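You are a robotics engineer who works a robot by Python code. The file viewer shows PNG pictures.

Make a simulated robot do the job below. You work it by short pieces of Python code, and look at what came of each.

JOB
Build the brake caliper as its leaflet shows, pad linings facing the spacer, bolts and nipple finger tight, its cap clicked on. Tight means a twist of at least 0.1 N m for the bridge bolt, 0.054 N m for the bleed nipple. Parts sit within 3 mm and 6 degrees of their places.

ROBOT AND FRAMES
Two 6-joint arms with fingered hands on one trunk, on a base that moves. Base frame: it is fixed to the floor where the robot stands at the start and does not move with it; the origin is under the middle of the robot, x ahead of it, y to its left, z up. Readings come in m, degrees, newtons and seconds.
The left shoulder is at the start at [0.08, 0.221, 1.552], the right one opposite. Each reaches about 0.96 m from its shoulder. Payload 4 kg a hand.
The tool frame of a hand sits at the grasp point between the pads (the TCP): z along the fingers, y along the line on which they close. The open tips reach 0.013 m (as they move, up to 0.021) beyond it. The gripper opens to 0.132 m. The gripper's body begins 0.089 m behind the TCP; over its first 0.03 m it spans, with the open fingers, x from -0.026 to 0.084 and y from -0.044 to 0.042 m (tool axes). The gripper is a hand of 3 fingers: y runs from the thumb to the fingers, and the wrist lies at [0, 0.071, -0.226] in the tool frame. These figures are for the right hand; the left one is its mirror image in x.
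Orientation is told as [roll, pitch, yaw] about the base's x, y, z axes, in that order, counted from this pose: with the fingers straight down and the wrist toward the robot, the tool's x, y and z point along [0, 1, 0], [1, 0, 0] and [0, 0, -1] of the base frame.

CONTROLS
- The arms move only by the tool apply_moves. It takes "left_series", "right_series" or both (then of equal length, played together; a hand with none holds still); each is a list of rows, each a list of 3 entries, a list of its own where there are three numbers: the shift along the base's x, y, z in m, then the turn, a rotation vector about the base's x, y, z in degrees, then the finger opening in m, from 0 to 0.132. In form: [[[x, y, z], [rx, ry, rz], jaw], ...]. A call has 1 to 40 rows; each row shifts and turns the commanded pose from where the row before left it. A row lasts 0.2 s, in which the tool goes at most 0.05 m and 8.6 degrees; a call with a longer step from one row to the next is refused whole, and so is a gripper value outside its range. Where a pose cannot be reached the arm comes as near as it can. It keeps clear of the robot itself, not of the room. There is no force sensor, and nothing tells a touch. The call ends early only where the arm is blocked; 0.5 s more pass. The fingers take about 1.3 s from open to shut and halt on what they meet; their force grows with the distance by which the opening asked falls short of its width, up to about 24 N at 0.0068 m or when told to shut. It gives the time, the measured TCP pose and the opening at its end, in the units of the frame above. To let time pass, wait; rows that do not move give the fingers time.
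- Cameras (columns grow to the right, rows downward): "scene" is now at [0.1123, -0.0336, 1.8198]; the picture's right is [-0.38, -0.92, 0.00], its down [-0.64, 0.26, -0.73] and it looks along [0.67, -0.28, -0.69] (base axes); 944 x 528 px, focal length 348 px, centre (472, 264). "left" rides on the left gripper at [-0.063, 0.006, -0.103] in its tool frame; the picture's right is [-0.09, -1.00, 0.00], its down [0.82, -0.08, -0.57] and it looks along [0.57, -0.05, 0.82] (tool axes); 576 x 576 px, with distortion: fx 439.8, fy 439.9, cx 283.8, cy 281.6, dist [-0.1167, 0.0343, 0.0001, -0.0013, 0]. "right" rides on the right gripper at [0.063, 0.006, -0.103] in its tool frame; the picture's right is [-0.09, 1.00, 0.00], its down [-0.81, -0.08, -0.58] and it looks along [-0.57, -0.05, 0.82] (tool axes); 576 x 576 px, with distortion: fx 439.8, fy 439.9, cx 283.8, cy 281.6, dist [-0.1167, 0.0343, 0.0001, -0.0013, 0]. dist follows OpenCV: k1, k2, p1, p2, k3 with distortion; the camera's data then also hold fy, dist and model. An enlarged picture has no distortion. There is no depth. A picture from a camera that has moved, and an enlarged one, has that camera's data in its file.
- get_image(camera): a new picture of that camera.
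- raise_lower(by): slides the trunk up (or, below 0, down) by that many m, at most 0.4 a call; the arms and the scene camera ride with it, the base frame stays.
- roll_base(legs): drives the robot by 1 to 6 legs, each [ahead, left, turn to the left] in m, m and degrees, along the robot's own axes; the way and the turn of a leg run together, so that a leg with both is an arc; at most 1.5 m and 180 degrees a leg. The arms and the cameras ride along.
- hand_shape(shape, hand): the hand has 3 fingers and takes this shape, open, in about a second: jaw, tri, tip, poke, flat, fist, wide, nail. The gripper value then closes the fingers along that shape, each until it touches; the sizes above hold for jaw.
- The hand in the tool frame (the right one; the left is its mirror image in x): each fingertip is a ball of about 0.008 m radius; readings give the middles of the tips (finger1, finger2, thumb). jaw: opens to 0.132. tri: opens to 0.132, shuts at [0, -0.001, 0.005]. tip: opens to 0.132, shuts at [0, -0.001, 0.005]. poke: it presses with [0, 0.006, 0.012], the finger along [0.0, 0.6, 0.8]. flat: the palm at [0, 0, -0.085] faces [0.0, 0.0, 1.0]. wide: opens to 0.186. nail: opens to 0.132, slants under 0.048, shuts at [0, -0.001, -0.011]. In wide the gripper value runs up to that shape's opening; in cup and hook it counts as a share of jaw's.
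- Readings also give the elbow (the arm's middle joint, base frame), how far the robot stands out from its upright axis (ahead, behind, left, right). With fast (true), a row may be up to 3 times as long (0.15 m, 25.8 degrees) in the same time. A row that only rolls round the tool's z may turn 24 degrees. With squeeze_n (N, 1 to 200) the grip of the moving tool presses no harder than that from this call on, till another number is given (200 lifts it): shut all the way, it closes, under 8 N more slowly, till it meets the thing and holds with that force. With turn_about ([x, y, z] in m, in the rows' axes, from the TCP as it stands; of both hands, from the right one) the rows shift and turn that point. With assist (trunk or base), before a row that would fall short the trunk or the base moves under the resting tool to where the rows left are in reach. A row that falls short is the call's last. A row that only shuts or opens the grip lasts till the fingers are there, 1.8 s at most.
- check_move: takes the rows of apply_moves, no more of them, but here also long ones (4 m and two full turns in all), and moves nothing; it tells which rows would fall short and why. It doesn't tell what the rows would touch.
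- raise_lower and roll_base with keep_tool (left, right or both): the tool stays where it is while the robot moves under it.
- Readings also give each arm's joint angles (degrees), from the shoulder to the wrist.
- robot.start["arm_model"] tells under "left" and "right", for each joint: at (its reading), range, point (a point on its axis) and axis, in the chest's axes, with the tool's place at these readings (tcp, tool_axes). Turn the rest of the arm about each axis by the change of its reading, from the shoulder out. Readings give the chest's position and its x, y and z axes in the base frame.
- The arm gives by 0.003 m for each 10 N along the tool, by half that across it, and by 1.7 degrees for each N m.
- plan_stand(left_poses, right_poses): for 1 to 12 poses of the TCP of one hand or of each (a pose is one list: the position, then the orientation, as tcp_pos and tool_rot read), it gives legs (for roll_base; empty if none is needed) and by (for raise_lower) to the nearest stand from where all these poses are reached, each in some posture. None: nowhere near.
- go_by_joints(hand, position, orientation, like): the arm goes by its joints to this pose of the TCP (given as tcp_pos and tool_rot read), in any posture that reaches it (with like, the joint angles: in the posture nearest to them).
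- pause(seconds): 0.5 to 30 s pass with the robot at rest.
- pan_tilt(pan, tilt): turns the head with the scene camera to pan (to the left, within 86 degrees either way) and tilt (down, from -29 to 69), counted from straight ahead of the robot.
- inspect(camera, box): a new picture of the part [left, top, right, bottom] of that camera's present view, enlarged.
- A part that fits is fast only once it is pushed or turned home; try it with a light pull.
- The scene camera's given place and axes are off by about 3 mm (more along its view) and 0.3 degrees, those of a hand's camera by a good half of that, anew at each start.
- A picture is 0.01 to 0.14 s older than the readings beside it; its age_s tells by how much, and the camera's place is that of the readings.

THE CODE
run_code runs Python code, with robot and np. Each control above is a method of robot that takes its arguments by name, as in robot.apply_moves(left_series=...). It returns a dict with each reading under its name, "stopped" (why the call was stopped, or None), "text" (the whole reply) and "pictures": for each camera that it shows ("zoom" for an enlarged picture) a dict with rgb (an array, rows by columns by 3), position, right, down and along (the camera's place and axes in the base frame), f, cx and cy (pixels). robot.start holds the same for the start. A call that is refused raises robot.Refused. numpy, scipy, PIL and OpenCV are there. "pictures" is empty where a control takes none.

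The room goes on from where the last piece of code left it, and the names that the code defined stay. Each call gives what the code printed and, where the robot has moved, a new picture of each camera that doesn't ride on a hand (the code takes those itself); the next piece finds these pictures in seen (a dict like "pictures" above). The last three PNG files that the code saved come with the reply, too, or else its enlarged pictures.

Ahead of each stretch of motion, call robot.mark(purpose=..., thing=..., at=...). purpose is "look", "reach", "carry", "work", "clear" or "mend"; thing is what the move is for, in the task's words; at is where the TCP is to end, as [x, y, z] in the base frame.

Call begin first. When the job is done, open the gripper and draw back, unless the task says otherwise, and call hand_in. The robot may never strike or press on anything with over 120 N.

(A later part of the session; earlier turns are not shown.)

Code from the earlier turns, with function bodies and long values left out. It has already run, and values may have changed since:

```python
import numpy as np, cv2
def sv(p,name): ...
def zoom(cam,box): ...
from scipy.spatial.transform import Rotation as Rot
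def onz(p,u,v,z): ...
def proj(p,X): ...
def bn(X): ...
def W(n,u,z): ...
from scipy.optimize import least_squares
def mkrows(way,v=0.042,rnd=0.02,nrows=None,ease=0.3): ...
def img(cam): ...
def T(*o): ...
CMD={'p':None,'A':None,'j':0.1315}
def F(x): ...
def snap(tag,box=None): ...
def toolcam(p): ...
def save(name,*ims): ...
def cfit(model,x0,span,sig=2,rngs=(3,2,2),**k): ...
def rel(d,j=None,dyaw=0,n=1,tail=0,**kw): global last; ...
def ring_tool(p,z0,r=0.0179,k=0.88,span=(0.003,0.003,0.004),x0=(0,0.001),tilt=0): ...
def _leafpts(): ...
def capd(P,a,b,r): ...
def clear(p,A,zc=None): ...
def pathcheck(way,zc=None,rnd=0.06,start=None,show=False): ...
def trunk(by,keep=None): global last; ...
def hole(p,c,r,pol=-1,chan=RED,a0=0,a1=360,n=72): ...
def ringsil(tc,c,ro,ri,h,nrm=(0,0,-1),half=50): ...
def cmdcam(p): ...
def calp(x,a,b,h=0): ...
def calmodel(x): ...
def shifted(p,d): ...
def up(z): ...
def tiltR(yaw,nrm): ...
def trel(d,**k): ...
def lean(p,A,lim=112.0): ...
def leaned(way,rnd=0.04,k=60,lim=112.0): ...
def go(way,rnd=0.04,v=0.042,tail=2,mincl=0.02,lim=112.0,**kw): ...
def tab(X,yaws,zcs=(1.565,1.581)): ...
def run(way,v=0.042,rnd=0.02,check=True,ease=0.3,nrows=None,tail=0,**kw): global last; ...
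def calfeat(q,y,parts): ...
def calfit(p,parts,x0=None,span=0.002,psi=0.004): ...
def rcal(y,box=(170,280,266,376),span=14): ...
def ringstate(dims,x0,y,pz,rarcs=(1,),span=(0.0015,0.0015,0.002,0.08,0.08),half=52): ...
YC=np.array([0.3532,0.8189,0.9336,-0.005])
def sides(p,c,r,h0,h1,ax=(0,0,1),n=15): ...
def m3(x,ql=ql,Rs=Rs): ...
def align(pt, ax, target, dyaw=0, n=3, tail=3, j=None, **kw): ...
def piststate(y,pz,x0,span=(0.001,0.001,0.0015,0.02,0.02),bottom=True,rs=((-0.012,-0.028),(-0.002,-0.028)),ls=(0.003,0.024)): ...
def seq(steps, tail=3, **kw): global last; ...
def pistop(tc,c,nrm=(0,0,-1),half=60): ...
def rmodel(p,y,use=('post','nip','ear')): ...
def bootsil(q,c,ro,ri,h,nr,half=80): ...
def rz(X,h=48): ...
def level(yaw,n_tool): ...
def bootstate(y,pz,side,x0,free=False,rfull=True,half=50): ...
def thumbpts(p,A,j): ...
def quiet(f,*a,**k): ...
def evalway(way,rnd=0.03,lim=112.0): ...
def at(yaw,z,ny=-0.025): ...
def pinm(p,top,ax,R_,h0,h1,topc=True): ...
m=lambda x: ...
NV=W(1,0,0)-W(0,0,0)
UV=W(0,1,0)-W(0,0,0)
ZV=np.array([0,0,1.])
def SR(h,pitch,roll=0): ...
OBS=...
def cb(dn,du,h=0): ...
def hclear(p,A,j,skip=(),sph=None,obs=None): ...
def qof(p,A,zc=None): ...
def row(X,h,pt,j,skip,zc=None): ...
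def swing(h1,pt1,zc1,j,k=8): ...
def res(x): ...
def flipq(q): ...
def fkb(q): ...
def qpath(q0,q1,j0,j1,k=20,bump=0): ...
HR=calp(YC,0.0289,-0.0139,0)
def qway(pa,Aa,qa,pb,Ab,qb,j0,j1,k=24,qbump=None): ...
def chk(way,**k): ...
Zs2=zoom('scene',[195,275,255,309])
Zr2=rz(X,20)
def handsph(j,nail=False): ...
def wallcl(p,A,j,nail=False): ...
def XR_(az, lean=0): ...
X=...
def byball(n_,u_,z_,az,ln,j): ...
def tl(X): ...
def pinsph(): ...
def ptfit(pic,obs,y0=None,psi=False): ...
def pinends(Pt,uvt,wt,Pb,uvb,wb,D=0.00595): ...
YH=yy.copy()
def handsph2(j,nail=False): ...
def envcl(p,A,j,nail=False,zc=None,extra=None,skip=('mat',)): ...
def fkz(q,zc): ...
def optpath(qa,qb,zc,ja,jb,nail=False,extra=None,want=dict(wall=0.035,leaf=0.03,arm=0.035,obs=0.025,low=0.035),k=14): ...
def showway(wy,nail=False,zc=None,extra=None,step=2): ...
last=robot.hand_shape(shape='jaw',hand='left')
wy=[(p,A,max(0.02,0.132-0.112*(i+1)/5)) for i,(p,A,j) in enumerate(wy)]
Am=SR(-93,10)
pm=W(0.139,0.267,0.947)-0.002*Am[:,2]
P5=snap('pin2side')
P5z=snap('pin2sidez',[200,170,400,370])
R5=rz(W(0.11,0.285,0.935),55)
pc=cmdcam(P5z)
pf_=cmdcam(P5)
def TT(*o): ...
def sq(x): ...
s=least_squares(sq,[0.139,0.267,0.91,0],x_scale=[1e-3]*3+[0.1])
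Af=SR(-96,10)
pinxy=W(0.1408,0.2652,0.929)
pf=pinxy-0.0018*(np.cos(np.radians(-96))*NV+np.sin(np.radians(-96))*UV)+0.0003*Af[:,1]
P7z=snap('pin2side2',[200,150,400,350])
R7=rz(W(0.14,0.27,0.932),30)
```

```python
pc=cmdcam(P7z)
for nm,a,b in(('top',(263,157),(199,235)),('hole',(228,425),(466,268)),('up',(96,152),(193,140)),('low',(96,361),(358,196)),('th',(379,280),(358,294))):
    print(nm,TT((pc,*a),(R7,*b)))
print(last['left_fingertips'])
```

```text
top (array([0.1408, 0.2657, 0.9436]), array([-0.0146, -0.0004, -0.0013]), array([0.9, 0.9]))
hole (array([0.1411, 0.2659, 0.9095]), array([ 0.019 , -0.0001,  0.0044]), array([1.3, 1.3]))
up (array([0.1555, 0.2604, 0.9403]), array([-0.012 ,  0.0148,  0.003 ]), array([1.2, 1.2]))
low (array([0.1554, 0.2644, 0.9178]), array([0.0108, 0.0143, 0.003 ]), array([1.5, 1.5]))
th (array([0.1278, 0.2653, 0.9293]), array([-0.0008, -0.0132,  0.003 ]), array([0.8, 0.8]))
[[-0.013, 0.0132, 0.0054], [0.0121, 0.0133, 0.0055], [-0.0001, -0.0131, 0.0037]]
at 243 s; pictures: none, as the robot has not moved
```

```python
A=CMD['A'].copy(); fw=np.cos(np.radians(-96))*NV+np.sin(np.radians(-96))*UV
p=CMD['p']-0.0011*fw-0.0006*A[:,1]
run([(p,A,0.011)],nrows=1,tail=1)
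rel([0,0,0],j=0.003,n=1,tail=2,squeeze_n=7)
P6z=snap('pin2grip',[200,150,400,350])
R6=rz(W(0.14,0.27,0.932),30); save('a.png',P6z['rgb'],R6['rgb'])
```

```text
t 243.6 stopped None | tcp [0.1408 0.2663 0.9294] rot [-80.1, 0.2, -46.3] open 0.0113 tips [[-0.013, 0.0132, 0.0054], [0.0121, 0.0133, 0.0055], [0.0006, -0.0152, 0.0034]] q [44.5, 9.7, 0.0, 46.5, 65.4, -110.4, -33.9] chest z 1.553 {}
   err mm (n,u,z) [ 0.  -1.8  0.4] rows 2
t 244.7 stopped None | tcp [0.1406 0.2664 0.9295] rot [-80.1, 0.2, -46.3] open 0.0074 tips [[-0.012, 0.009, 0.0039], [0.0117, 0.0091, 0.0055], [0.0002, -0.0096, 0.003]] q [44.5, 9.6, 0.0, 46.6, 65.4, -110.4, -33.9] chest z 1.553 {}
   err mm [-0.2 -1.8  0.5]
at 245 s; pictures: scene, a.png
```

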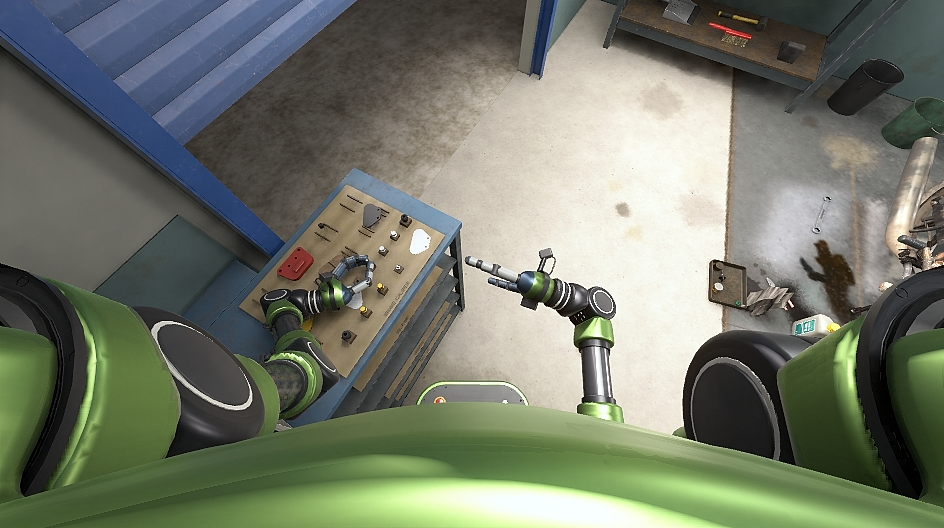

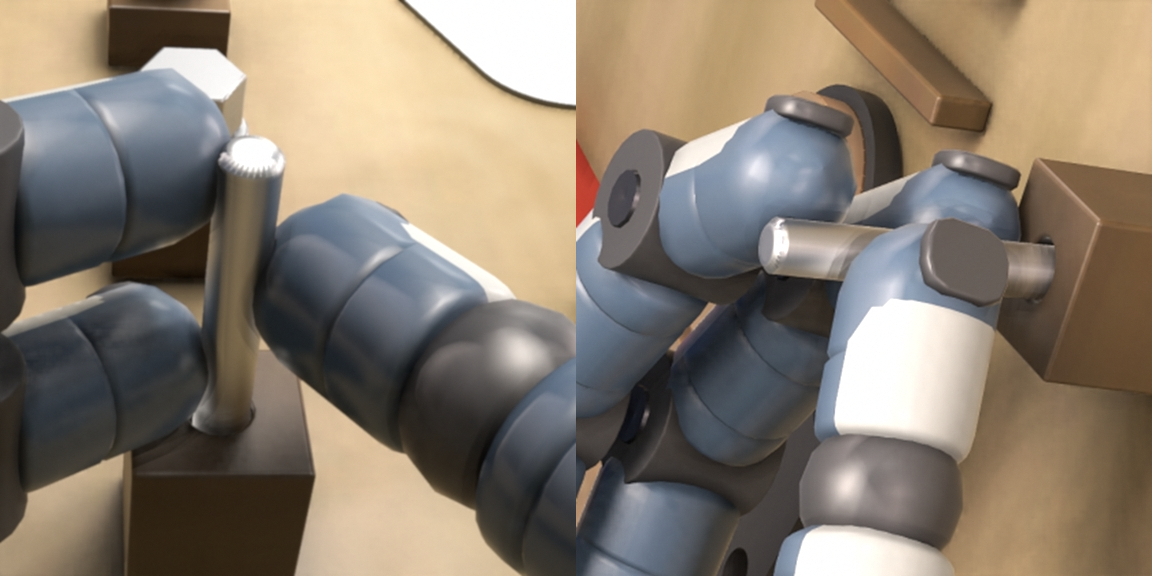

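```python
robot.mark(purpose='carry',thing='pad pin',at=(HR+[0,0,0.034]).round(4).tolist())
rel([0,0,0.027],n=4,tail=2)
P8z=snap('pin2lift',[200,150,400,350])
R8=rz(W(0.14,0.27,0.945),36); save('a.png',P8z['rgb'],R8['rgb'])
```

```text
t 246.0 stopped None | tcp [0.14   0.2673 0.9558] rot [-80.1, 0.2, -46.3] open 0.0072 tips [[-0.012, 0.009, 0.0039], [0.0119, 0.0094, 0.0049], [0.0002, -0.0096, 0.003]] q [44.5, 5.7, 0.0, 57.6, 68.0, -113.3, -26.8] chest z 1.553 {}
   err mm [-0.8 -0.9 -0.2]
at 246 s; pictures: scene, a.png
```

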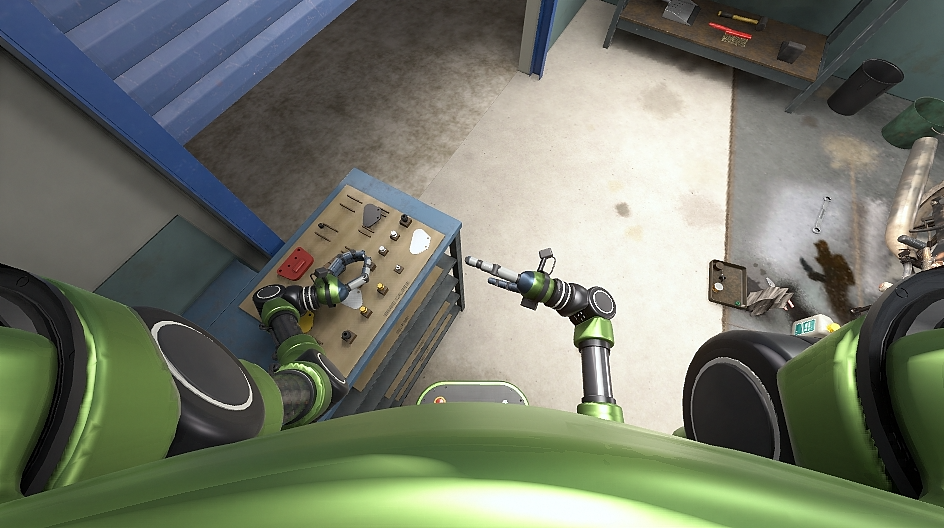

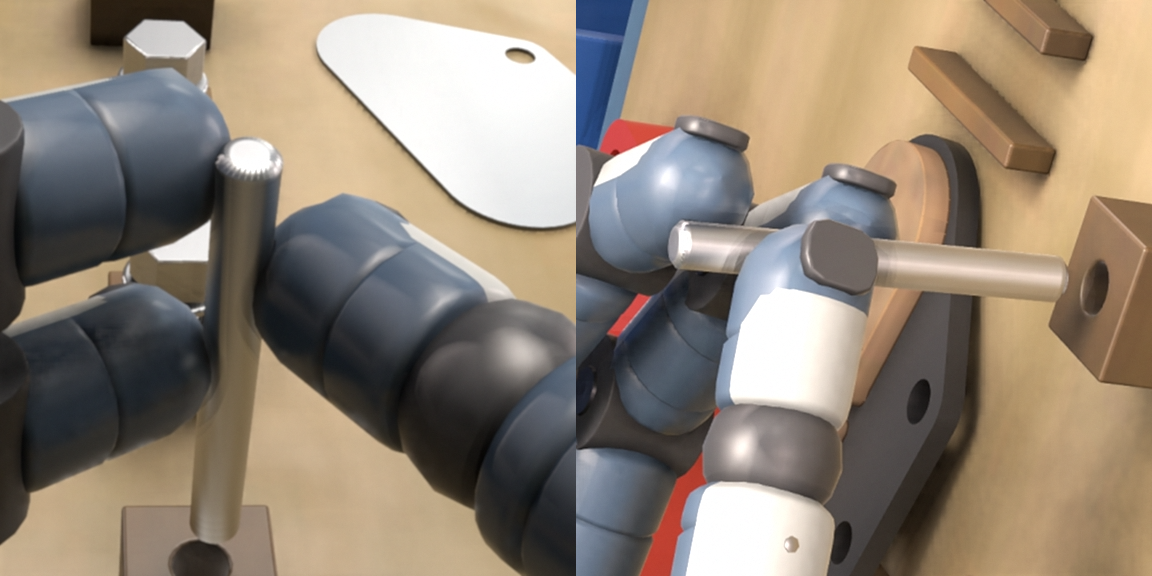

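```python
pc=cmdcam(P8z)
Xh=onz(pc,199,560,0.9097); dsh=np.array([518,287])-np.ravel(proj(R8,Xh)); print('right offset',dsh)
ta=TT((pc,250,155),(R8,103-dsh[0],245-dsh[1])); tb=TT((pc,215,522),(R8,484-dsh[0],279-dsh[1])); print(ta,tb,np.linalg.norm(ta[1]-tb[1]))
ax=(tb[1]-ta[1])/np.linalg.norm(tb[1]-ta[1]); print(ax,np.degrees(np.arctan2(ax[2],ax[0])))
def pinsph2(): return np.array([[*(ta[1]+ax*s),0.003] for s in np.linspace(0,0.056,10)])
PT2=tb[1]+0.001*ax
def Afor(h,axis):
    A=SR(h,np.degrees(np.arctan2(axis[2],axis[0]))); v=A@axis
    r=np.cross(v,-ZV); return Rot.from_rotvec(r).as_matrix()@A
A1=Afor(104,ax); p1=calp(YC,0.0289,-0.0139,0.066)-A1@PT2
pA=CMD['p']+[0,0,0.012]; AA=SR(-92,13)
qa=qof(pA,AA); qb=qof(p1,A1); print(qa,qb,clear(p1,A1))
for zc in(1.49,1.51): print(qof(p1-[0,0,0.075],A1,zc),clear(p1-[0,0,0.075],A1,zc))
bmp,f_=optpath(qa,qb,None or last['chest position'][2],0.005,0.005,extra=pinsph2(),want=dict(wall=0.035,leaf=0.03,arm=0.035,obs=0.03,low=0.06)); print(bmp,f_)
wy=[(pA,AA,0.003)]+qway(pA,AA,qa,p1,A1,qb,0.003,0.003,k=24,qbump=bmp)
showway(wy,extra=pinsph2()); print(chk(wy,rnd=0.008))
```

```text
right offset [ -4.0746 -14.7507]
(array([0.1412, 0.2687, 0.9709]), array([-0.0146,  0.0003, -0.0032]), array([0.1, 0.1])) (array([0.1395, 0.2658, 0.916 ]), array([ 0.039 , -0.0011,  0.0093]), array([0., 0.])) 0.05505606233649479
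[ 0.9736 -0.0254  0.227 ] 13.127263736151871
[  43.7615    0.9798    0.       67.5492   69.9532 -110.3299  -18.8665] [  59.0527   19.5786    0.       56.4284  -84.7481  -62.6553 -162.4136] {'cl': np.float64(0.0631236885735261), 'q6': np.float64(62.655274144204476), 'D': np.float64(0.6677863627184474), 'q1': np.float64(59.0526877245796), 'q4': np.float64(56.428361051577134)}
[  59.0518   20.5683    0.       52.7795  -86.125   -62.4444 -159.4262] {'cl': np.float64(0.06420641770713564), 'q6': np.float64(62.44444560746438), 'D': np.float64(0.6760926825821708), 'q1': np.float64(59.05183706912935), 'q4': np.float64(52.7795484225555)}
[  59.0504   22.7171    0.       45.7407  -88.687   -62.2243 -153.9099] {'cl': np.float64(0.06391918872847782), 'q6': np.float64(62.22426163635743), 'D': np.float64(0.6901780916945952), 'q1': np.float64(59.050419398193064), 'q4': np.float64(45.74073974282403)}
[-2.0436  8.5703  0.     14.2897 -1.674  -4.4834 -0.131 ] 0.0003055731400573013
[0.141 0.268 0.968] pitch 13 {'wall': 0.244, 'leaf': 0.142, 'arm': 0.13, 'obs': -0.003, 'low': 0.034}
[0.187 0.271 0.971] pitch 17 {'wall': 0.201, 'leaf': 0.151, 'arm': 0.131, 'obs': 0.024, 'low': 0.039}
[0.234 0.282 0.975] pitch 21 {'wall': 0.16, 'leaf': 0.167, 'arm': 0.131, 'obs': 0.027, 'low': 0.049}
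[0.279 0.303 0.979] pitch 27 {'wall': 0.125, 'leaf': 0.183, 'arm': 0.129, 'obs': 0.036, 'low': 0.059}
[0.32  0.334 0.98 ] pitch 36 {'wall': 0.099, 'leaf': 0.195, 'arm': 0.127, 'obs': 0.036, 'low': 0.064}
[0.355 0.378 0.979] pitch 46 {'wall': 0.063, 'leaf': 0.194, 'arm': 0.123, 'obs': 0.043, 'low': 0.071}
[0.381 0.433 0.975] pitch 59 {'wall': 0.077, 'leaf': 0.17, 'arm': 0.119, 'obs': 0.052, 'low': 0.068}
[0.398 0.498 0.971] pitch 73 {'wall': 0.058, 'leaf': 0.144, 'arm': 0.113, 'obs': 0.093, 'low': 0.066}
[0.403 0.569 0.969] pitch 84 {'wall': 0.042, 'leaf': 0.129, 'arm': 0.106, 'obs': 0.141, 'low': 0.063}
[0.4   0.642 0.975] pitch 71 {'wall': 0.034, 'leaf': 0.128, 'arm': 0.096, 'obs': 0.105, 'low': 0.06}
[0.391 0.71  0.989] pitch 52 {'wall': 0.032, 'leaf': 0.116, 'arm': 0.085, 'obs': 0.049, 'low': 0.065}
[0.383 0.766 1.012] pitch 33 {'wall': 0.037, 'leaf': 0.111, 'arm': 0.073, 'obs': 0.014, 'low': 0.081}
[0.382 0.805 1.041] pitch 13 {'wall': 0.047, 'leaf': 0.11, 'arm': 0.063, 'obs': 0.03, 'low': 0.107}
[0.382 0.805 1.041] pitch 13 {'wall': 0.047, 'leaf': 0.11, 'arm': 0.063, 'obs': 0.03, 'low': 0.107}
Traceback (most recent call last):
  File "code174", line 16, in <module>
    showway(wy,extra=pinsph2()); print(chk(wy,rnd=0.008))
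                                       ~~~^^^^^^^^^^^^^^
  File "code133", line 14, in chk
    return len(rows),robot.check_move(left_series=rows)['text'][:300]
                     ~~~~~~~~~~~~~~~~^^^^^^^^^^^^^^^^^^
Refused: the rows must be a list of 1 to 40 entries
at 246 s; pictures: none, as the robot has not moved
```

```python
OBS.pop('pin2',None)
p1=calp(YC,0.0289,-0.0139,0.075)-A1@PT2; qb=qof(p1,A1)
bmp2=bmp+np.array([0,1.5,0,2,0,0,0])
wy=[(pA,AA,0.003)]+qway(pA,AA,qa,p1,A1,qb,0.003,0.003,k=24,qbump=bmp2)
E=[envcl(p,A,j,False,None,pinsph2()) for p,A,j in wy]; print({k:round(float(min(e[k] for e in E)),3) for k in E[0]})
rows=mkrows([(CMD['p'],CMD['A'],CMD['j'])]+wy,rnd=0.008,nrows=38,ease=0.15)[0]
print(len(rows),max(np.linalg.norm(r[1]) for r in rows),max(np.linalg.norm(r[0]) for r in rows))
if max(np.linalg.norm(r[1]) for r in rows)<8.5:
    run(wy,rnd=0.008,nrows=38,ease=0.15,tail=2)
    P9=snap('pin2hov'); sv(P9,'a.png')
    P9z=snap('pin2hovz',[200,150,400,350]); sv(P9z,'b.png')
    R9=rz(HR+[0,0,0.06],52); sv(R9,'c.png')
```

```text
{'wall': 0.023, 'leaf': 0.112, 'arm': 0.063, 'obs': 0.014, 'low': 0.034}
38 7.356745846998611 0.029305964828971923
t 254.7 stopped None | tcp [0.3825 0.8049 1.0502] rot [-76.7, -1.3, 153.8] open 0.0024 tips [[-0.012, 0.0101, 0.0044], [0.0119, 0.0094, 0.0049], [0.0002, -0.0096, 0.0041]] q [59.6, 19.1, 0.0, 58.9, -83.8, -62.8, -164.4] chest z 1.5536 {}
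   err mm (n,u,z) [0.5 0.3 0.5] rows 40
at 255 s; pictures: scene, a.png, b.png, c.png
```

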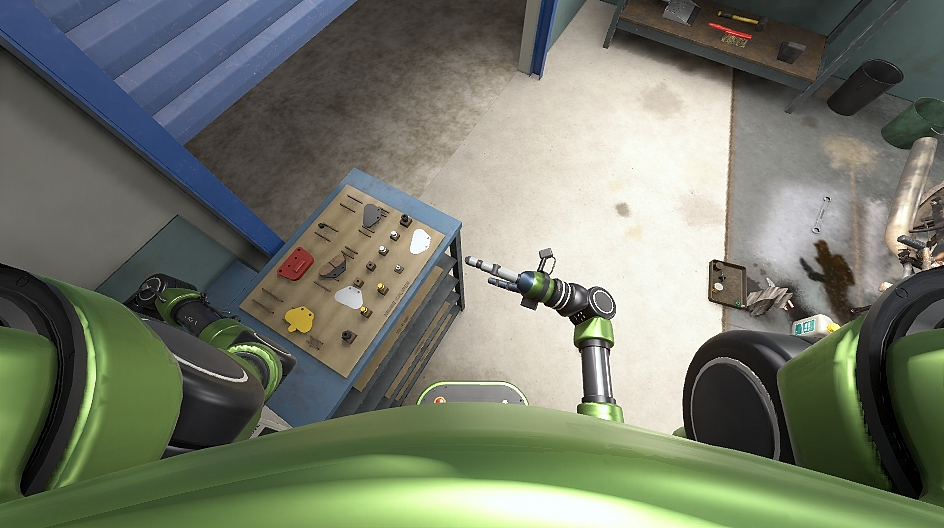

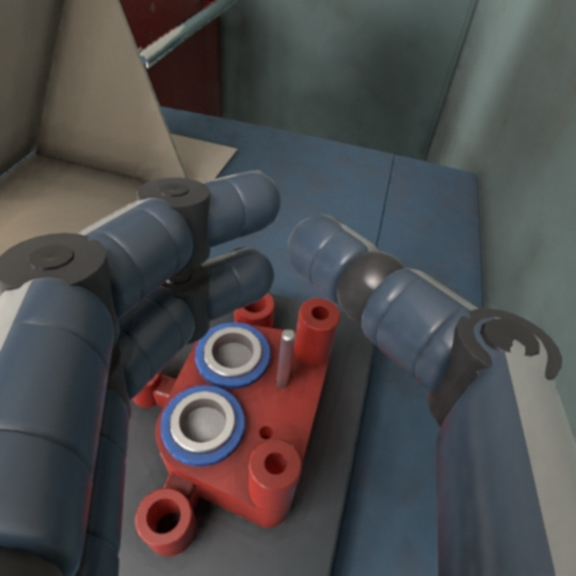

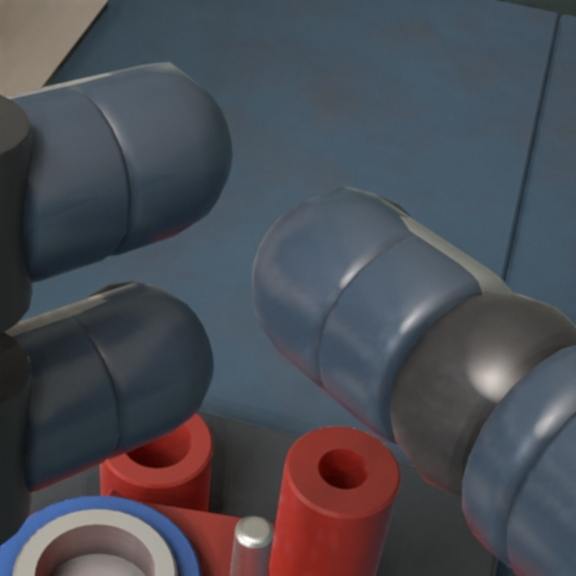

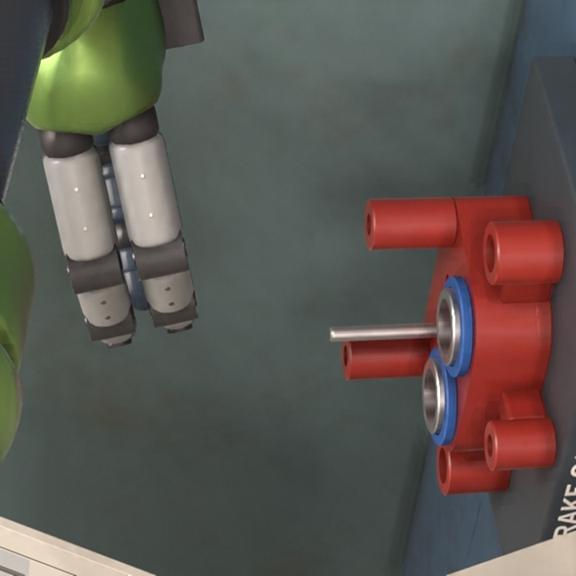

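```python
Zs=zoom('scene',[170,165,470,400]); sv(Zs,'a.png')
pr=img('right'); sv(pr,'b.png')
Zr_=zoom('right',[220,60,420,330]); sv(Zr_,'c.png')
```

```text
at 255 s; pictures: a.png, b.png, c.png
```

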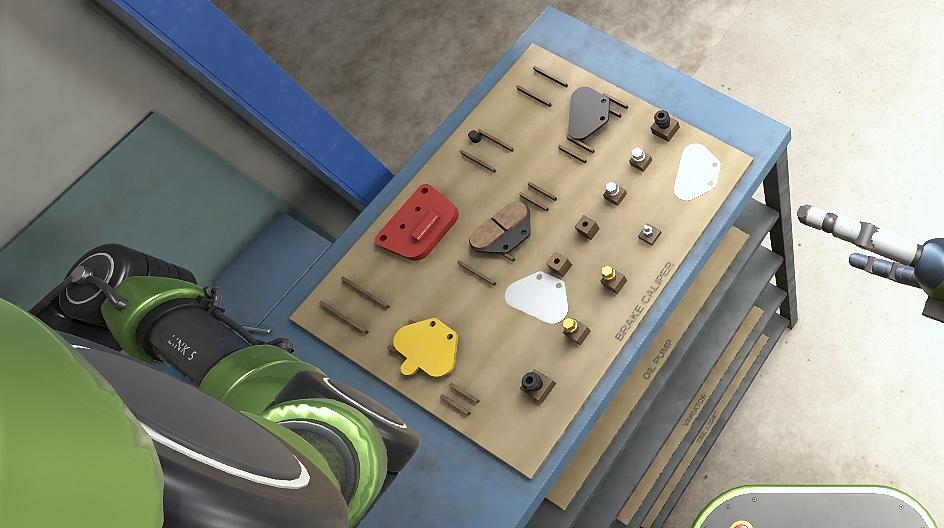

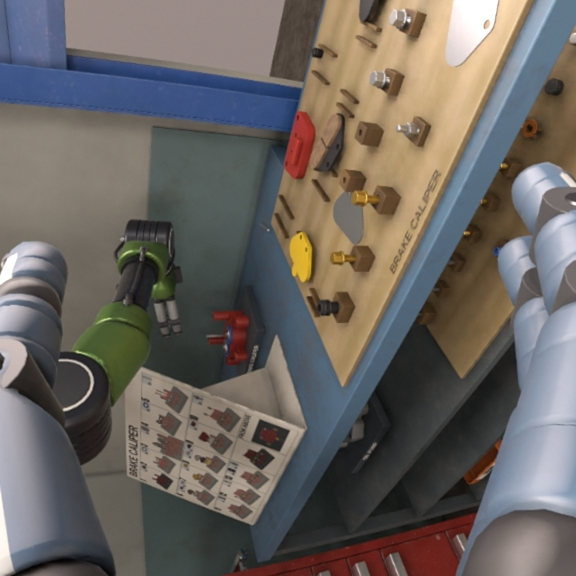

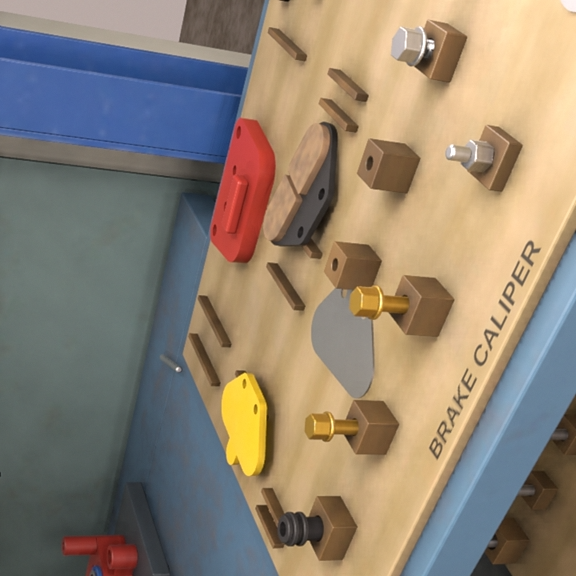

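```python
print([r[2] for r in rows])
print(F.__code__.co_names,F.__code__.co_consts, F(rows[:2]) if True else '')
X=onz(Zr_,170,363,0.8885); print(bn(X))
Zr2=rz(X,20); sv(Zr2,'c.png')
Zs2=zoom('scene',[215,300,285,340]); sv(Zs2,'a.png')
```

```text
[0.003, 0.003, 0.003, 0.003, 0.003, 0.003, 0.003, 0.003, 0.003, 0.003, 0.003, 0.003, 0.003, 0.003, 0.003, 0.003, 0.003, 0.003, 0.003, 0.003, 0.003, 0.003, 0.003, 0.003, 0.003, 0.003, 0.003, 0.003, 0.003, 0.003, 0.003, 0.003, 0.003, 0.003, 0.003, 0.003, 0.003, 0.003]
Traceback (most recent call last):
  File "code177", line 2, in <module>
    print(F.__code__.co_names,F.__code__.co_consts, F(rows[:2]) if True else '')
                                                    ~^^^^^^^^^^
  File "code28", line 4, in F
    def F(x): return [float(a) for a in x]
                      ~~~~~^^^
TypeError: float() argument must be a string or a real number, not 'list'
at 255 s; pictures: none, as the robot has not moved
```

```python
X=onz(Zr_,170,363,0.8885); print(bn(X))
Zr2=rz(X,20); sv(Zr2,'c.png')
Zs2=zoom('scene',[205,290,285,335]); sv(Zs2,'a.png')
rows=mkrows([(CMD['p'],CMD['A'],CMD['j']),(CMD['p']+[0,0,0.01],CMD['A'],0.003)],nrows=3)[0]; print([repr(r[2]) for r in rows], type(rows[0][2]))
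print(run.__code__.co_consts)
```

```text
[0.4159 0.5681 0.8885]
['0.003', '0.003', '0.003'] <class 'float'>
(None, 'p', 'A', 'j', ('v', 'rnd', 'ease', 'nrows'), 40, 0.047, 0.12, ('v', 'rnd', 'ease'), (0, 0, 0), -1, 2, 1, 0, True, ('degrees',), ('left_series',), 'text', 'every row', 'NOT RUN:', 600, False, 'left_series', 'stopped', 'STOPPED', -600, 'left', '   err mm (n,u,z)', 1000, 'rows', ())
at 255 s; pictures: c.png, a.png
```

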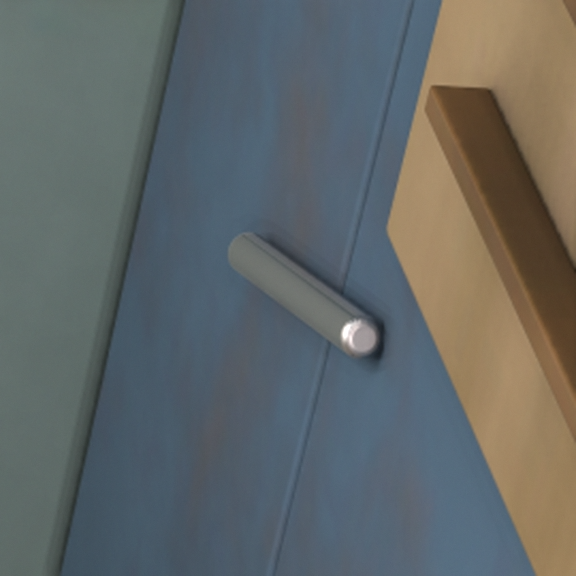

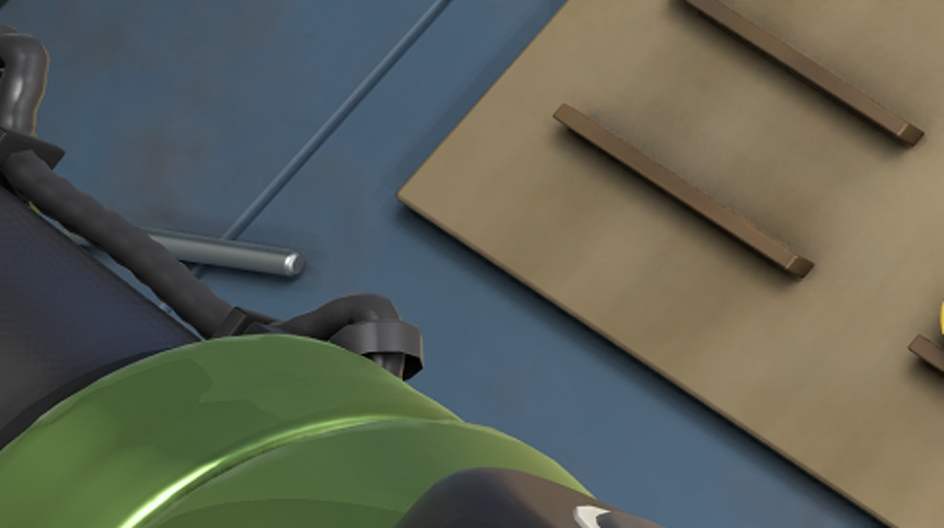

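```python
Ef=T((Zs2,294,264),(Zr2,361,337)); print(Ef)
Eb=bn(onz(Zr2,246,251,Ef[0][2])); print(Eb,np.linalg.norm(Eb-Ef[0]))
d=bn(onz(Zs2,160,243,Ef[0][2]))-bn(onz(Zs2,294,264,Ef[0][2])); az=np.degrees(np.arctan2(d[1],d[0])); print(az)
dv=np.array([np.cos(np.radians(az)),np.sin(np.radians(az)),0])
g=Ef[0]+[0.009,0.002,0]+0.0175*dv
A2=XR_(az,0); p2=W(g[0],g[1],0.905+0.085)
qa=qof(CMD['p'],CMD['A']); qb=qof(p2,A2); print(qa,qb)
wy=qway(CMD['p'],CMD['A'],qa,p2,A2,qb,0.132,0.02,k=16,qbump=[0,0,0,8,0,0,0])
wy=[(p,A,max(0.02,0.132-0.112*(i+1)/5)) for i,(p,A,j) in enumerate(wy)]
E=[envcl(p,A,j,True) for p,A,j in wy]; print({k:round(float(min(e[k] for e in E)),3) for k in E[0]},E[-1])
robot.mark(purpose='mend',thing='pad pin',at=W(g[0],g[1],0.878).round(4).tolist())
if min(e['wall'] for e in E)>0.01 and min(e['obs'] for e in E)>0.02:
    last=robot.hand_shape(shape='nail',hand='left'); CMD['j']=0.132
    run(wy,rnd=0.01,tail=0)
    Q1z=snap('drop2h',[180,60,400,280])
    trunk(-0.085,'right')
    Q2z=snap('drop2h2',[150,130,430,410]); save('a.png',Q1z['rgb'],Q2z['rgb'])
    Zr4=rz(W(0.42,0.575,0.895),24); sv(Zr4,'c.png')
```

```text
(array([0.3897, 0.5589, 0.8877]), array([1.2, 1.2]))
[0.4427 0.5791 0.8877] 0.05668410168335517
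21.155642483740557
[  59.0038   18.9935    0.       58.8542  -83.8309  -62.8784 -164.4339] [  51.6794   29.9709    0.       60.9056  -36.476  -109.2075  -67.0452]
{'wall': 0.018, 'leaf': 0.068, 'arm': 0.065, 'obs': 0.066, 'low': 0.103} {'wall': np.float64(0.0243667576221143), 'leaf': np.float64(0.15624606736058907), 'arm': np.float64(0.11698673380028832), 'obs': 0.15365474777152532, 'low': np.float64(0.10299978272652643)}
t 260.7 stopped None | tcp [0.4139 0.5676 0.9898] rot [-0.2, 0.0, -109.3] open 0.0196 tips [[-0.0117, 0.0179, -0.0106], [0.0124, 0.0188, -0.0109], [-0.0005, -0.019, -0.0114]] q [52.2, 29.6, 0.0, 61.8, -36.4, -109.3, -68.0] chest z 1.5536 {}
   err mm (n,u,z) [-1.1  0.4 -0.2] rows 23
t 262.5 stopped None | tcp [0.4136 0.5672 0.9064] rot [-0.2, 0.0, -109.3] open 0.0196 tips [[-0.0117, 0.0179, -0.0106], [0.0124, 0.0188, -0.0109], [-0.0005, -0.019, -0.0114]] q [52.2, 29.7, 0.0, 61.3, -36.3, -108.9, -67.7] chest z 1.4721 {}
   err mm [-1.4  0.   1.4] [-0.722, 0.118]
at 263 s; pictures: scene, a.png, c.png
```

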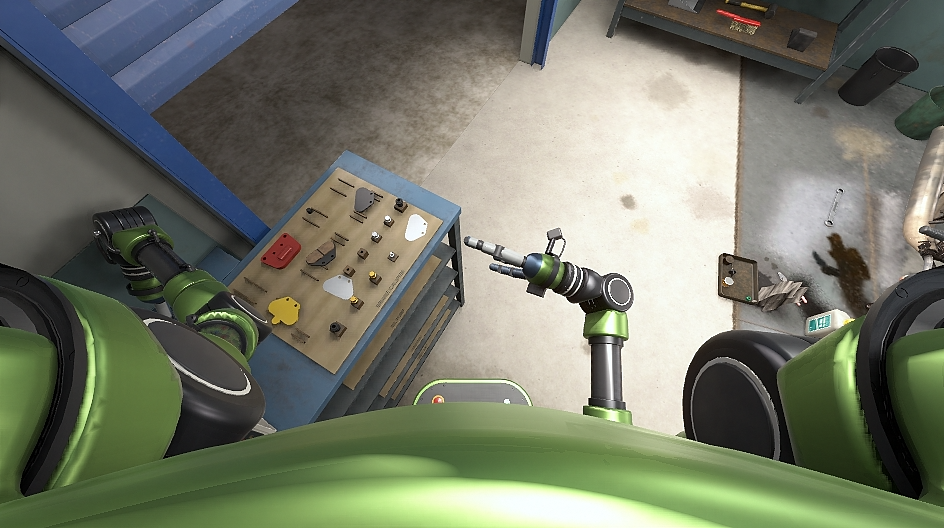

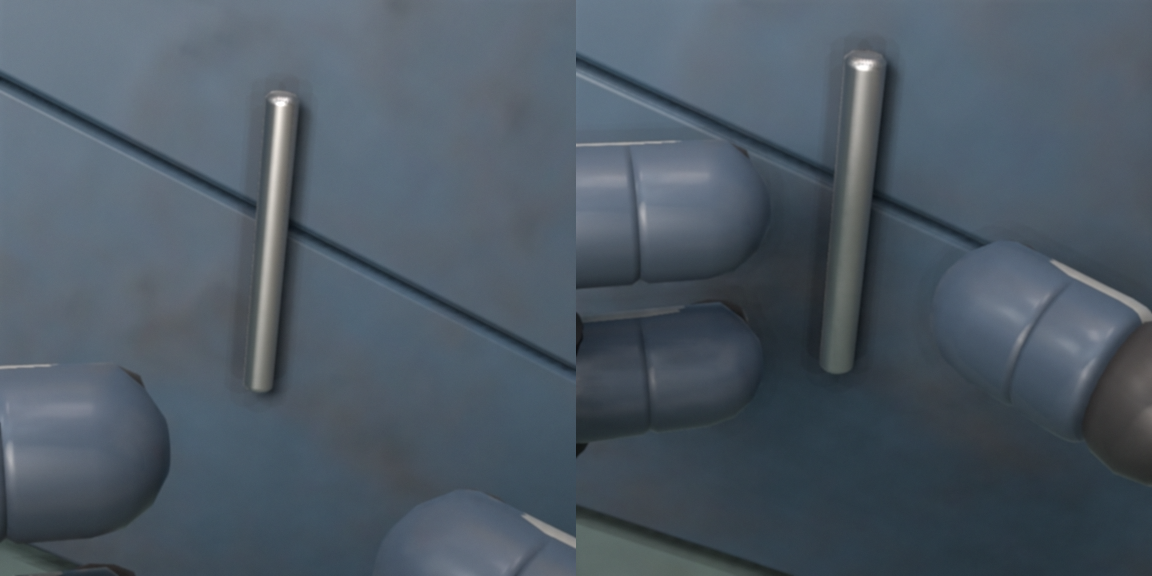

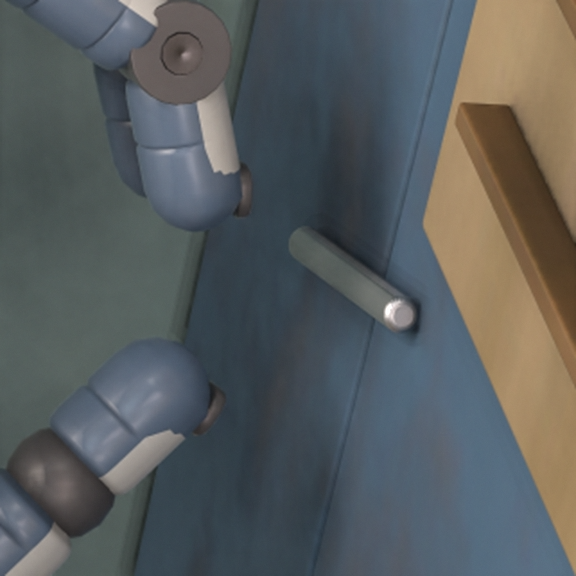

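```python
pa=cmdcam(Q1z); pb=cmdcam(Q2z)
E0=T((pa,282,97),(pb,289,60)); E1=T((pa,260,385),(pb,260,366)); print(E0,E1,np.linalg.norm(E0[0]-E1[0]))
for z_ in(0.884,0.886,0.888):
    a=bn(onz(pb,289,60,z_));b=bn(onz(pb,260,366,z_)); print(z_,a,b,np.linalg.norm(a-b),np.degrees(np.arctan2(*(b-a)[[1,0]])))
print('pin',T((pb,289,60),(Zr4,400,314)),'ball',T((pb,122,209),(Zr4,192,181)),bn(CMD['p']))
```

```text
(array([0.3974, 0.5605, 0.886 ]), array([0., 0.])) (array([0.4481, 0.5808, 0.8863]), array([0.2, 0.2])) 0.05461382608827184
0.884 [0.398  0.5608 0.884 ] [0.4498 0.5813 0.884 ] 0.055709489762643116 21.581753802172948
0.886 [0.3974 0.5605 0.886 ] [0.4484 0.5806 0.886 ] 0.05480810459986593 21.58175380217303
0.888 [0.3968 0.5601 0.888 ] [0.4469 0.58   0.888 ] 0.05390671943708815 21.581753802172983
pin (array([0.3969, 0.5612, 0.886 ]), array([0.9, 0.9])) ball (array([0.4097, 0.5465, 0.9204]), array([1., 1.])) [0.415  0.5672 0.905 ]
at 263 s; pictures: none, as the robot has not moved
```

```python
A=XR_(21.5,0); p=W(0.4142,0.5667,0.8765)
run([(p,A,0.016)],nrows=5,tail=1)
rel([0,0,0],j=0.0,n=1,tail=1,squeeze_n=5)
Q3z=snap('pin2nail',[100,100,460,400]); Zr3=rz(W(0.41,0.565,0.89),20)
rel([0,0,0.010],n=2,tail=2)
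Q4z=snap('pin2nail2',[100,100,460,400]); Zr4=rz(W(0.41,0.565,0.89),20)
save('a.png',Q3z['rgb'],Q4z['rgb']); save('b.png',Zr3['rgb'],Zr4['rgb'])
```

```text
t 264.2 stopped None | tcp [0.4142 0.5673 0.8789] rot [-0.3, 0.0, -108.9] open 0.0167 tips [[-0.0114, 0.0165, -0.0106], [0.0127, 0.016, -0.0098], [0.0001, -0.0165, -0.0123]] q [52.2, 30.7, 0.0, 54.9, -35.3, -105.0, -64.0] chest z 1.4722 {}
   err mm (n,u,z) [0.  0.6 2.4] rows 6
t 265.8 stopped None | tcp [0.4135 0.5658 0.8788] rot [-0.3, 0.0, -108.9] open 0.0006 tips [[-0.0125, 0.0074, -0.0107], [0.0123, 0.0081, -0.0113], [0.0005, -0.008, -0.0123]] q [52.2, 30.7, 0.0, 54.8, -35.2, -104.9, -64.0] chest z 1.4722 {}
   err mm [-0.7 -0.9  2.3]
t 266.7 stopped None | tcp [0.4139 0.5664 0.8868] rot [-0.3, 0.0, -108.9] open 0.0002 tips [[-0.0125, 0.0074, -0.0107], [0.0117, 0.0066, -0.0113], [0.0005, -0.008, -0.0123]] q [52.2, 30.2, 0.0, 57.1, -35.5, -106.4, -65.1] chest z 1.4722 {}
   err mm [-0.3 -0.3  0.3]
at 267 s; pictures: scene, a.png, b.png
```

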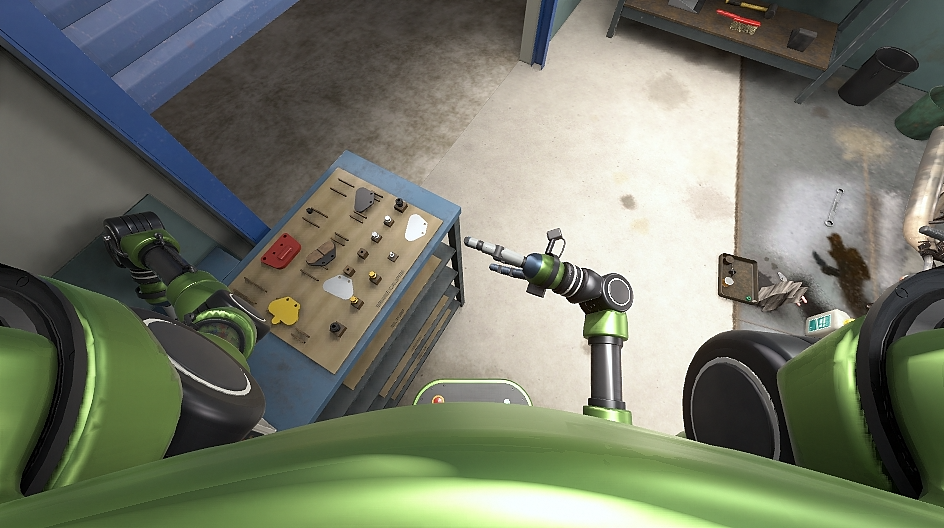

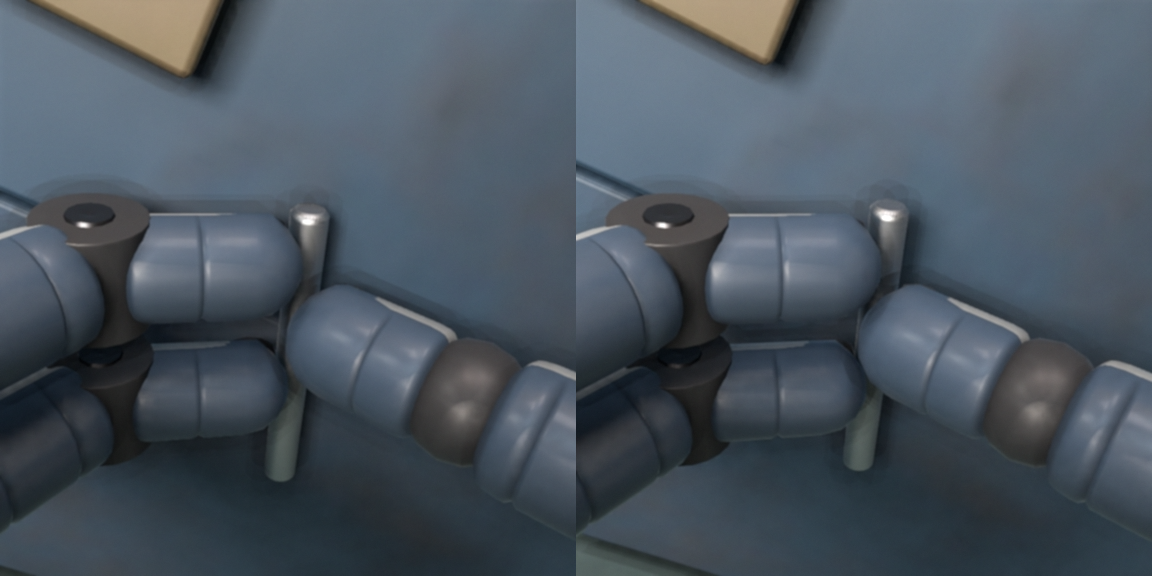

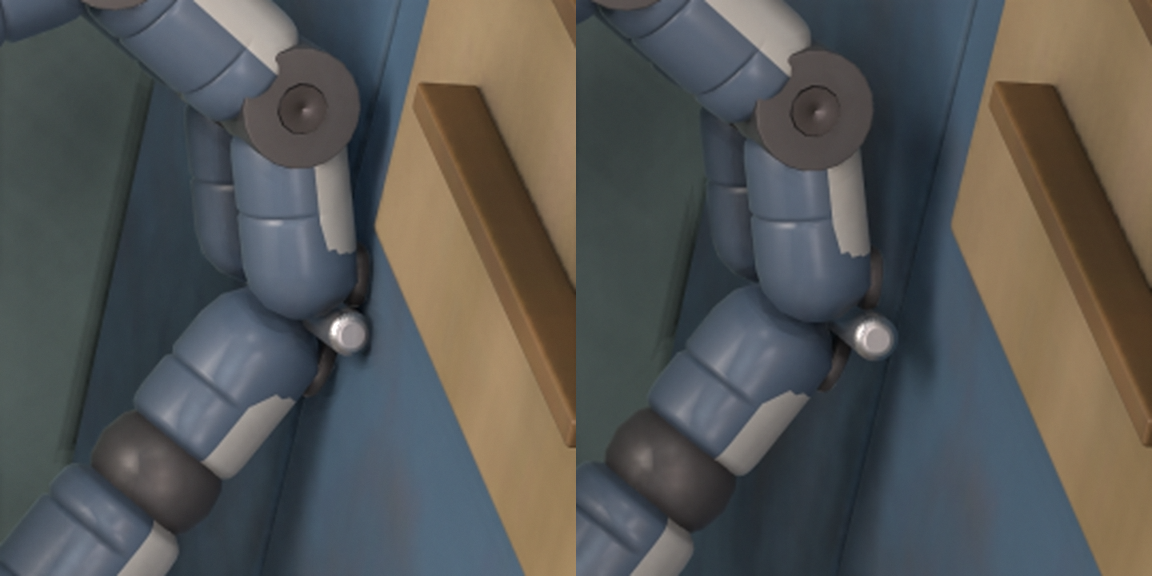

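```python
PINT=np.array([0.0372,-0.0018,-0.006])
A1=SR(107,0); p1=calp(YH,0.0289,-0.0139,0.052)-A1@PINT
pA=CMD['p']+[0,0,0.03]
qa=qof(pA,CMD['A']); qb=qof(p1,A1); print(qa,qb)
wy=[(pA,CMD['A'],0.0)]+qway(pA,CMD['A'],qa,p1,A1,qb,0,0,k=16,qbump=[0,0,0,13,0,0,0])
E=[envcl(p,A,j,True,None,pinsph()) for p,A,j in wy]; print({k:round(float(min(e[k] for e in E)),3) for k in E[0]})
robot.mark(purpose='carry',thing='pad pin',at=(p1-[0,0,0.058]).round(4).tolist())
if min(e['wall'] for e in E)>0.01 and min(e['obs'] for e in E)>0.008:
    run(wy,rnd=0.01,nrows=21,tail=2)
    Pc1=snap('cal_s',[90,290,376,576]); sv(Pc1,'a.png')
    Pt=snap('pin_t',[250,170,346,266]); Pb=snap('pin_b',[235,295,331,391]); save('b.png',Pt['rgb'],Pb['rgb'])
```

```text
[  51.6852   29.7451    0.       62.6235  -36.6931 -110.5992  -67.6934] [  58.5791   21.1282    0.       55.3414  -95.3249  -68.9417 -165.4972]
{'wall': 0.025, 'leaf': 0.102, 'arm': 0.067, 'obs': 0.014, 'low': 0.029}
Traceback (most recent call last):
  File "code182", line 9, in <module>
    run(wy,rnd=0.01,nrows=21,tail=2)
    ~~~^^^^^^^^^^^^^^^^^^^^^^^^^^^^^
  File "code58", line 18, in run
    last=robot.apply_moves(left_series=ch,**kw)
Refused: row 8 steps farther than a row can; nothing moved
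at 267 s; pictures: scene
```

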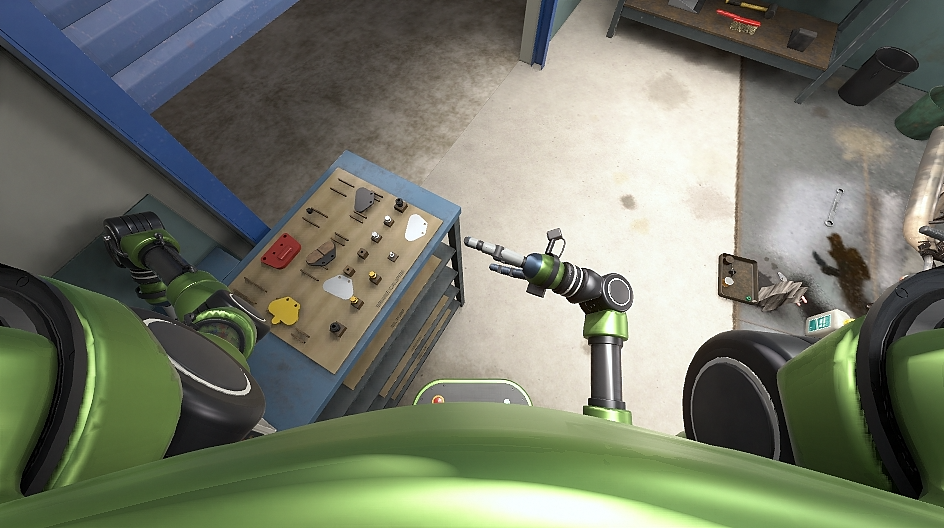

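```python
print(bn(CMD['p']))
run(wy,rnd=0.01,nrows=25,tail=2)
Pc1=snap('cal_s',[90,290,376,576]); sv(Pc1,'a.png')
Pt=snap('pin_t',[250,170,346,266]); Pb=snap('pin_b',[235,295,331,391]); save('b.png',Pt['rgb'],Pb['rgb'])
```

```text
[0.4142 0.5667 0.8865]
t 272.2 stopped None | tcp [0.379  0.8062 1.0194] rot [-90.1, -0.3, 156.6] open 0.0001 tips [[-0.0124, 0.0048, -0.0119], [0.0118, 0.0056, -0.011], [-0.0001, -0.0048, -0.0127]] q [59.1, 21.0, 0.0, 55.8, -95.2, -68.8, -166.0] chest z 1.4722 {}
   err mm (n,u,z) [-0.3 -0.5 -0.1] rows 27
at 272 s; pictures: scene, a.png, b.png
```

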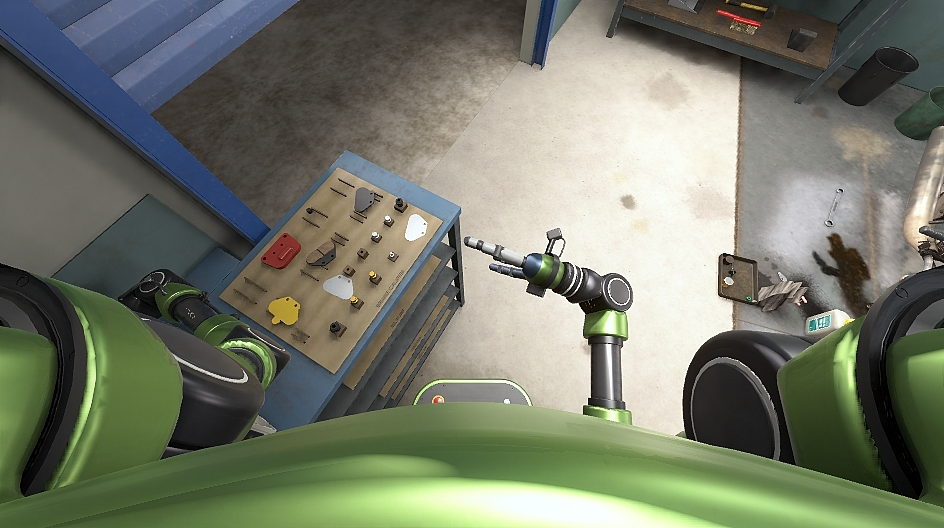

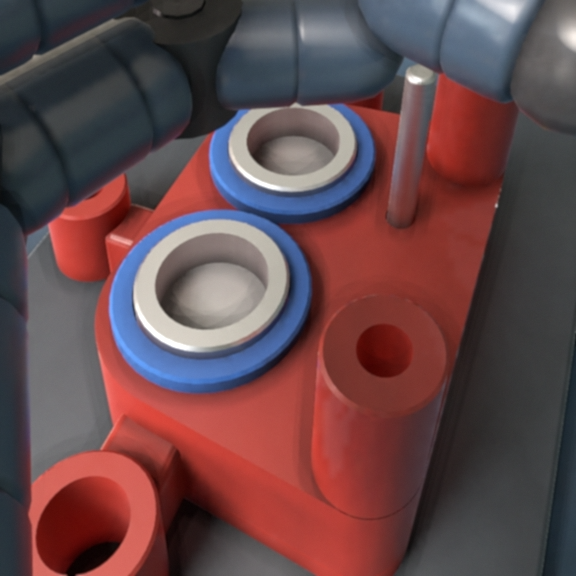

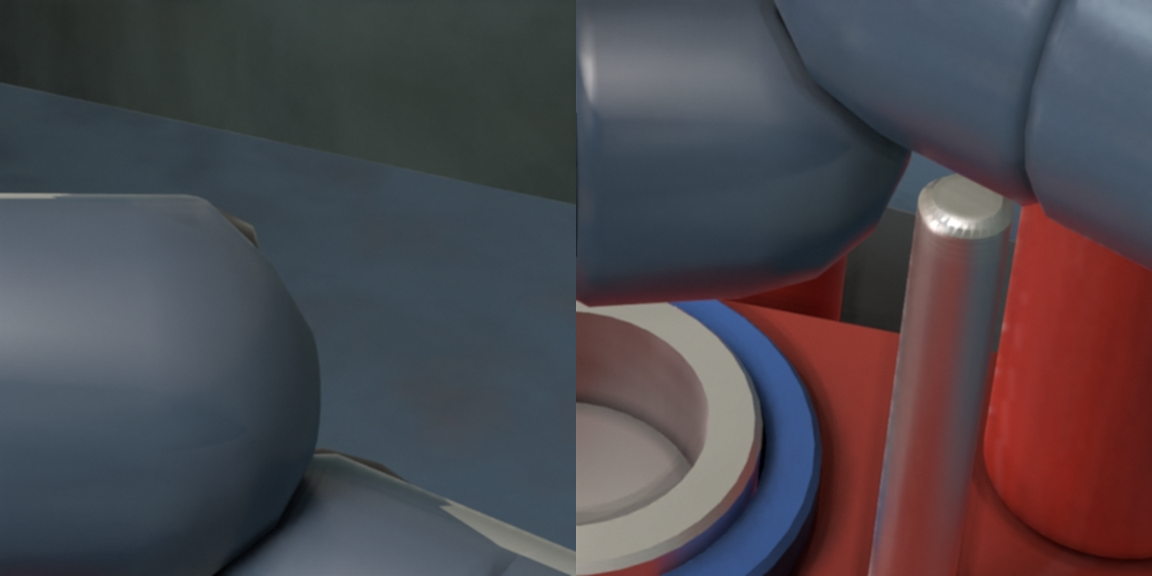

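```python
pl=snap('search'); sv(pl,'a.png')
Zr_=zoom('right',[170,170,340,390]); sv(Zr_,'b.png')
Z=snap('search2',[290,340,386,436]); sv(Z,'c.png')
```

```text
at 272 s; pictures: a.png, b.png, c.png
```

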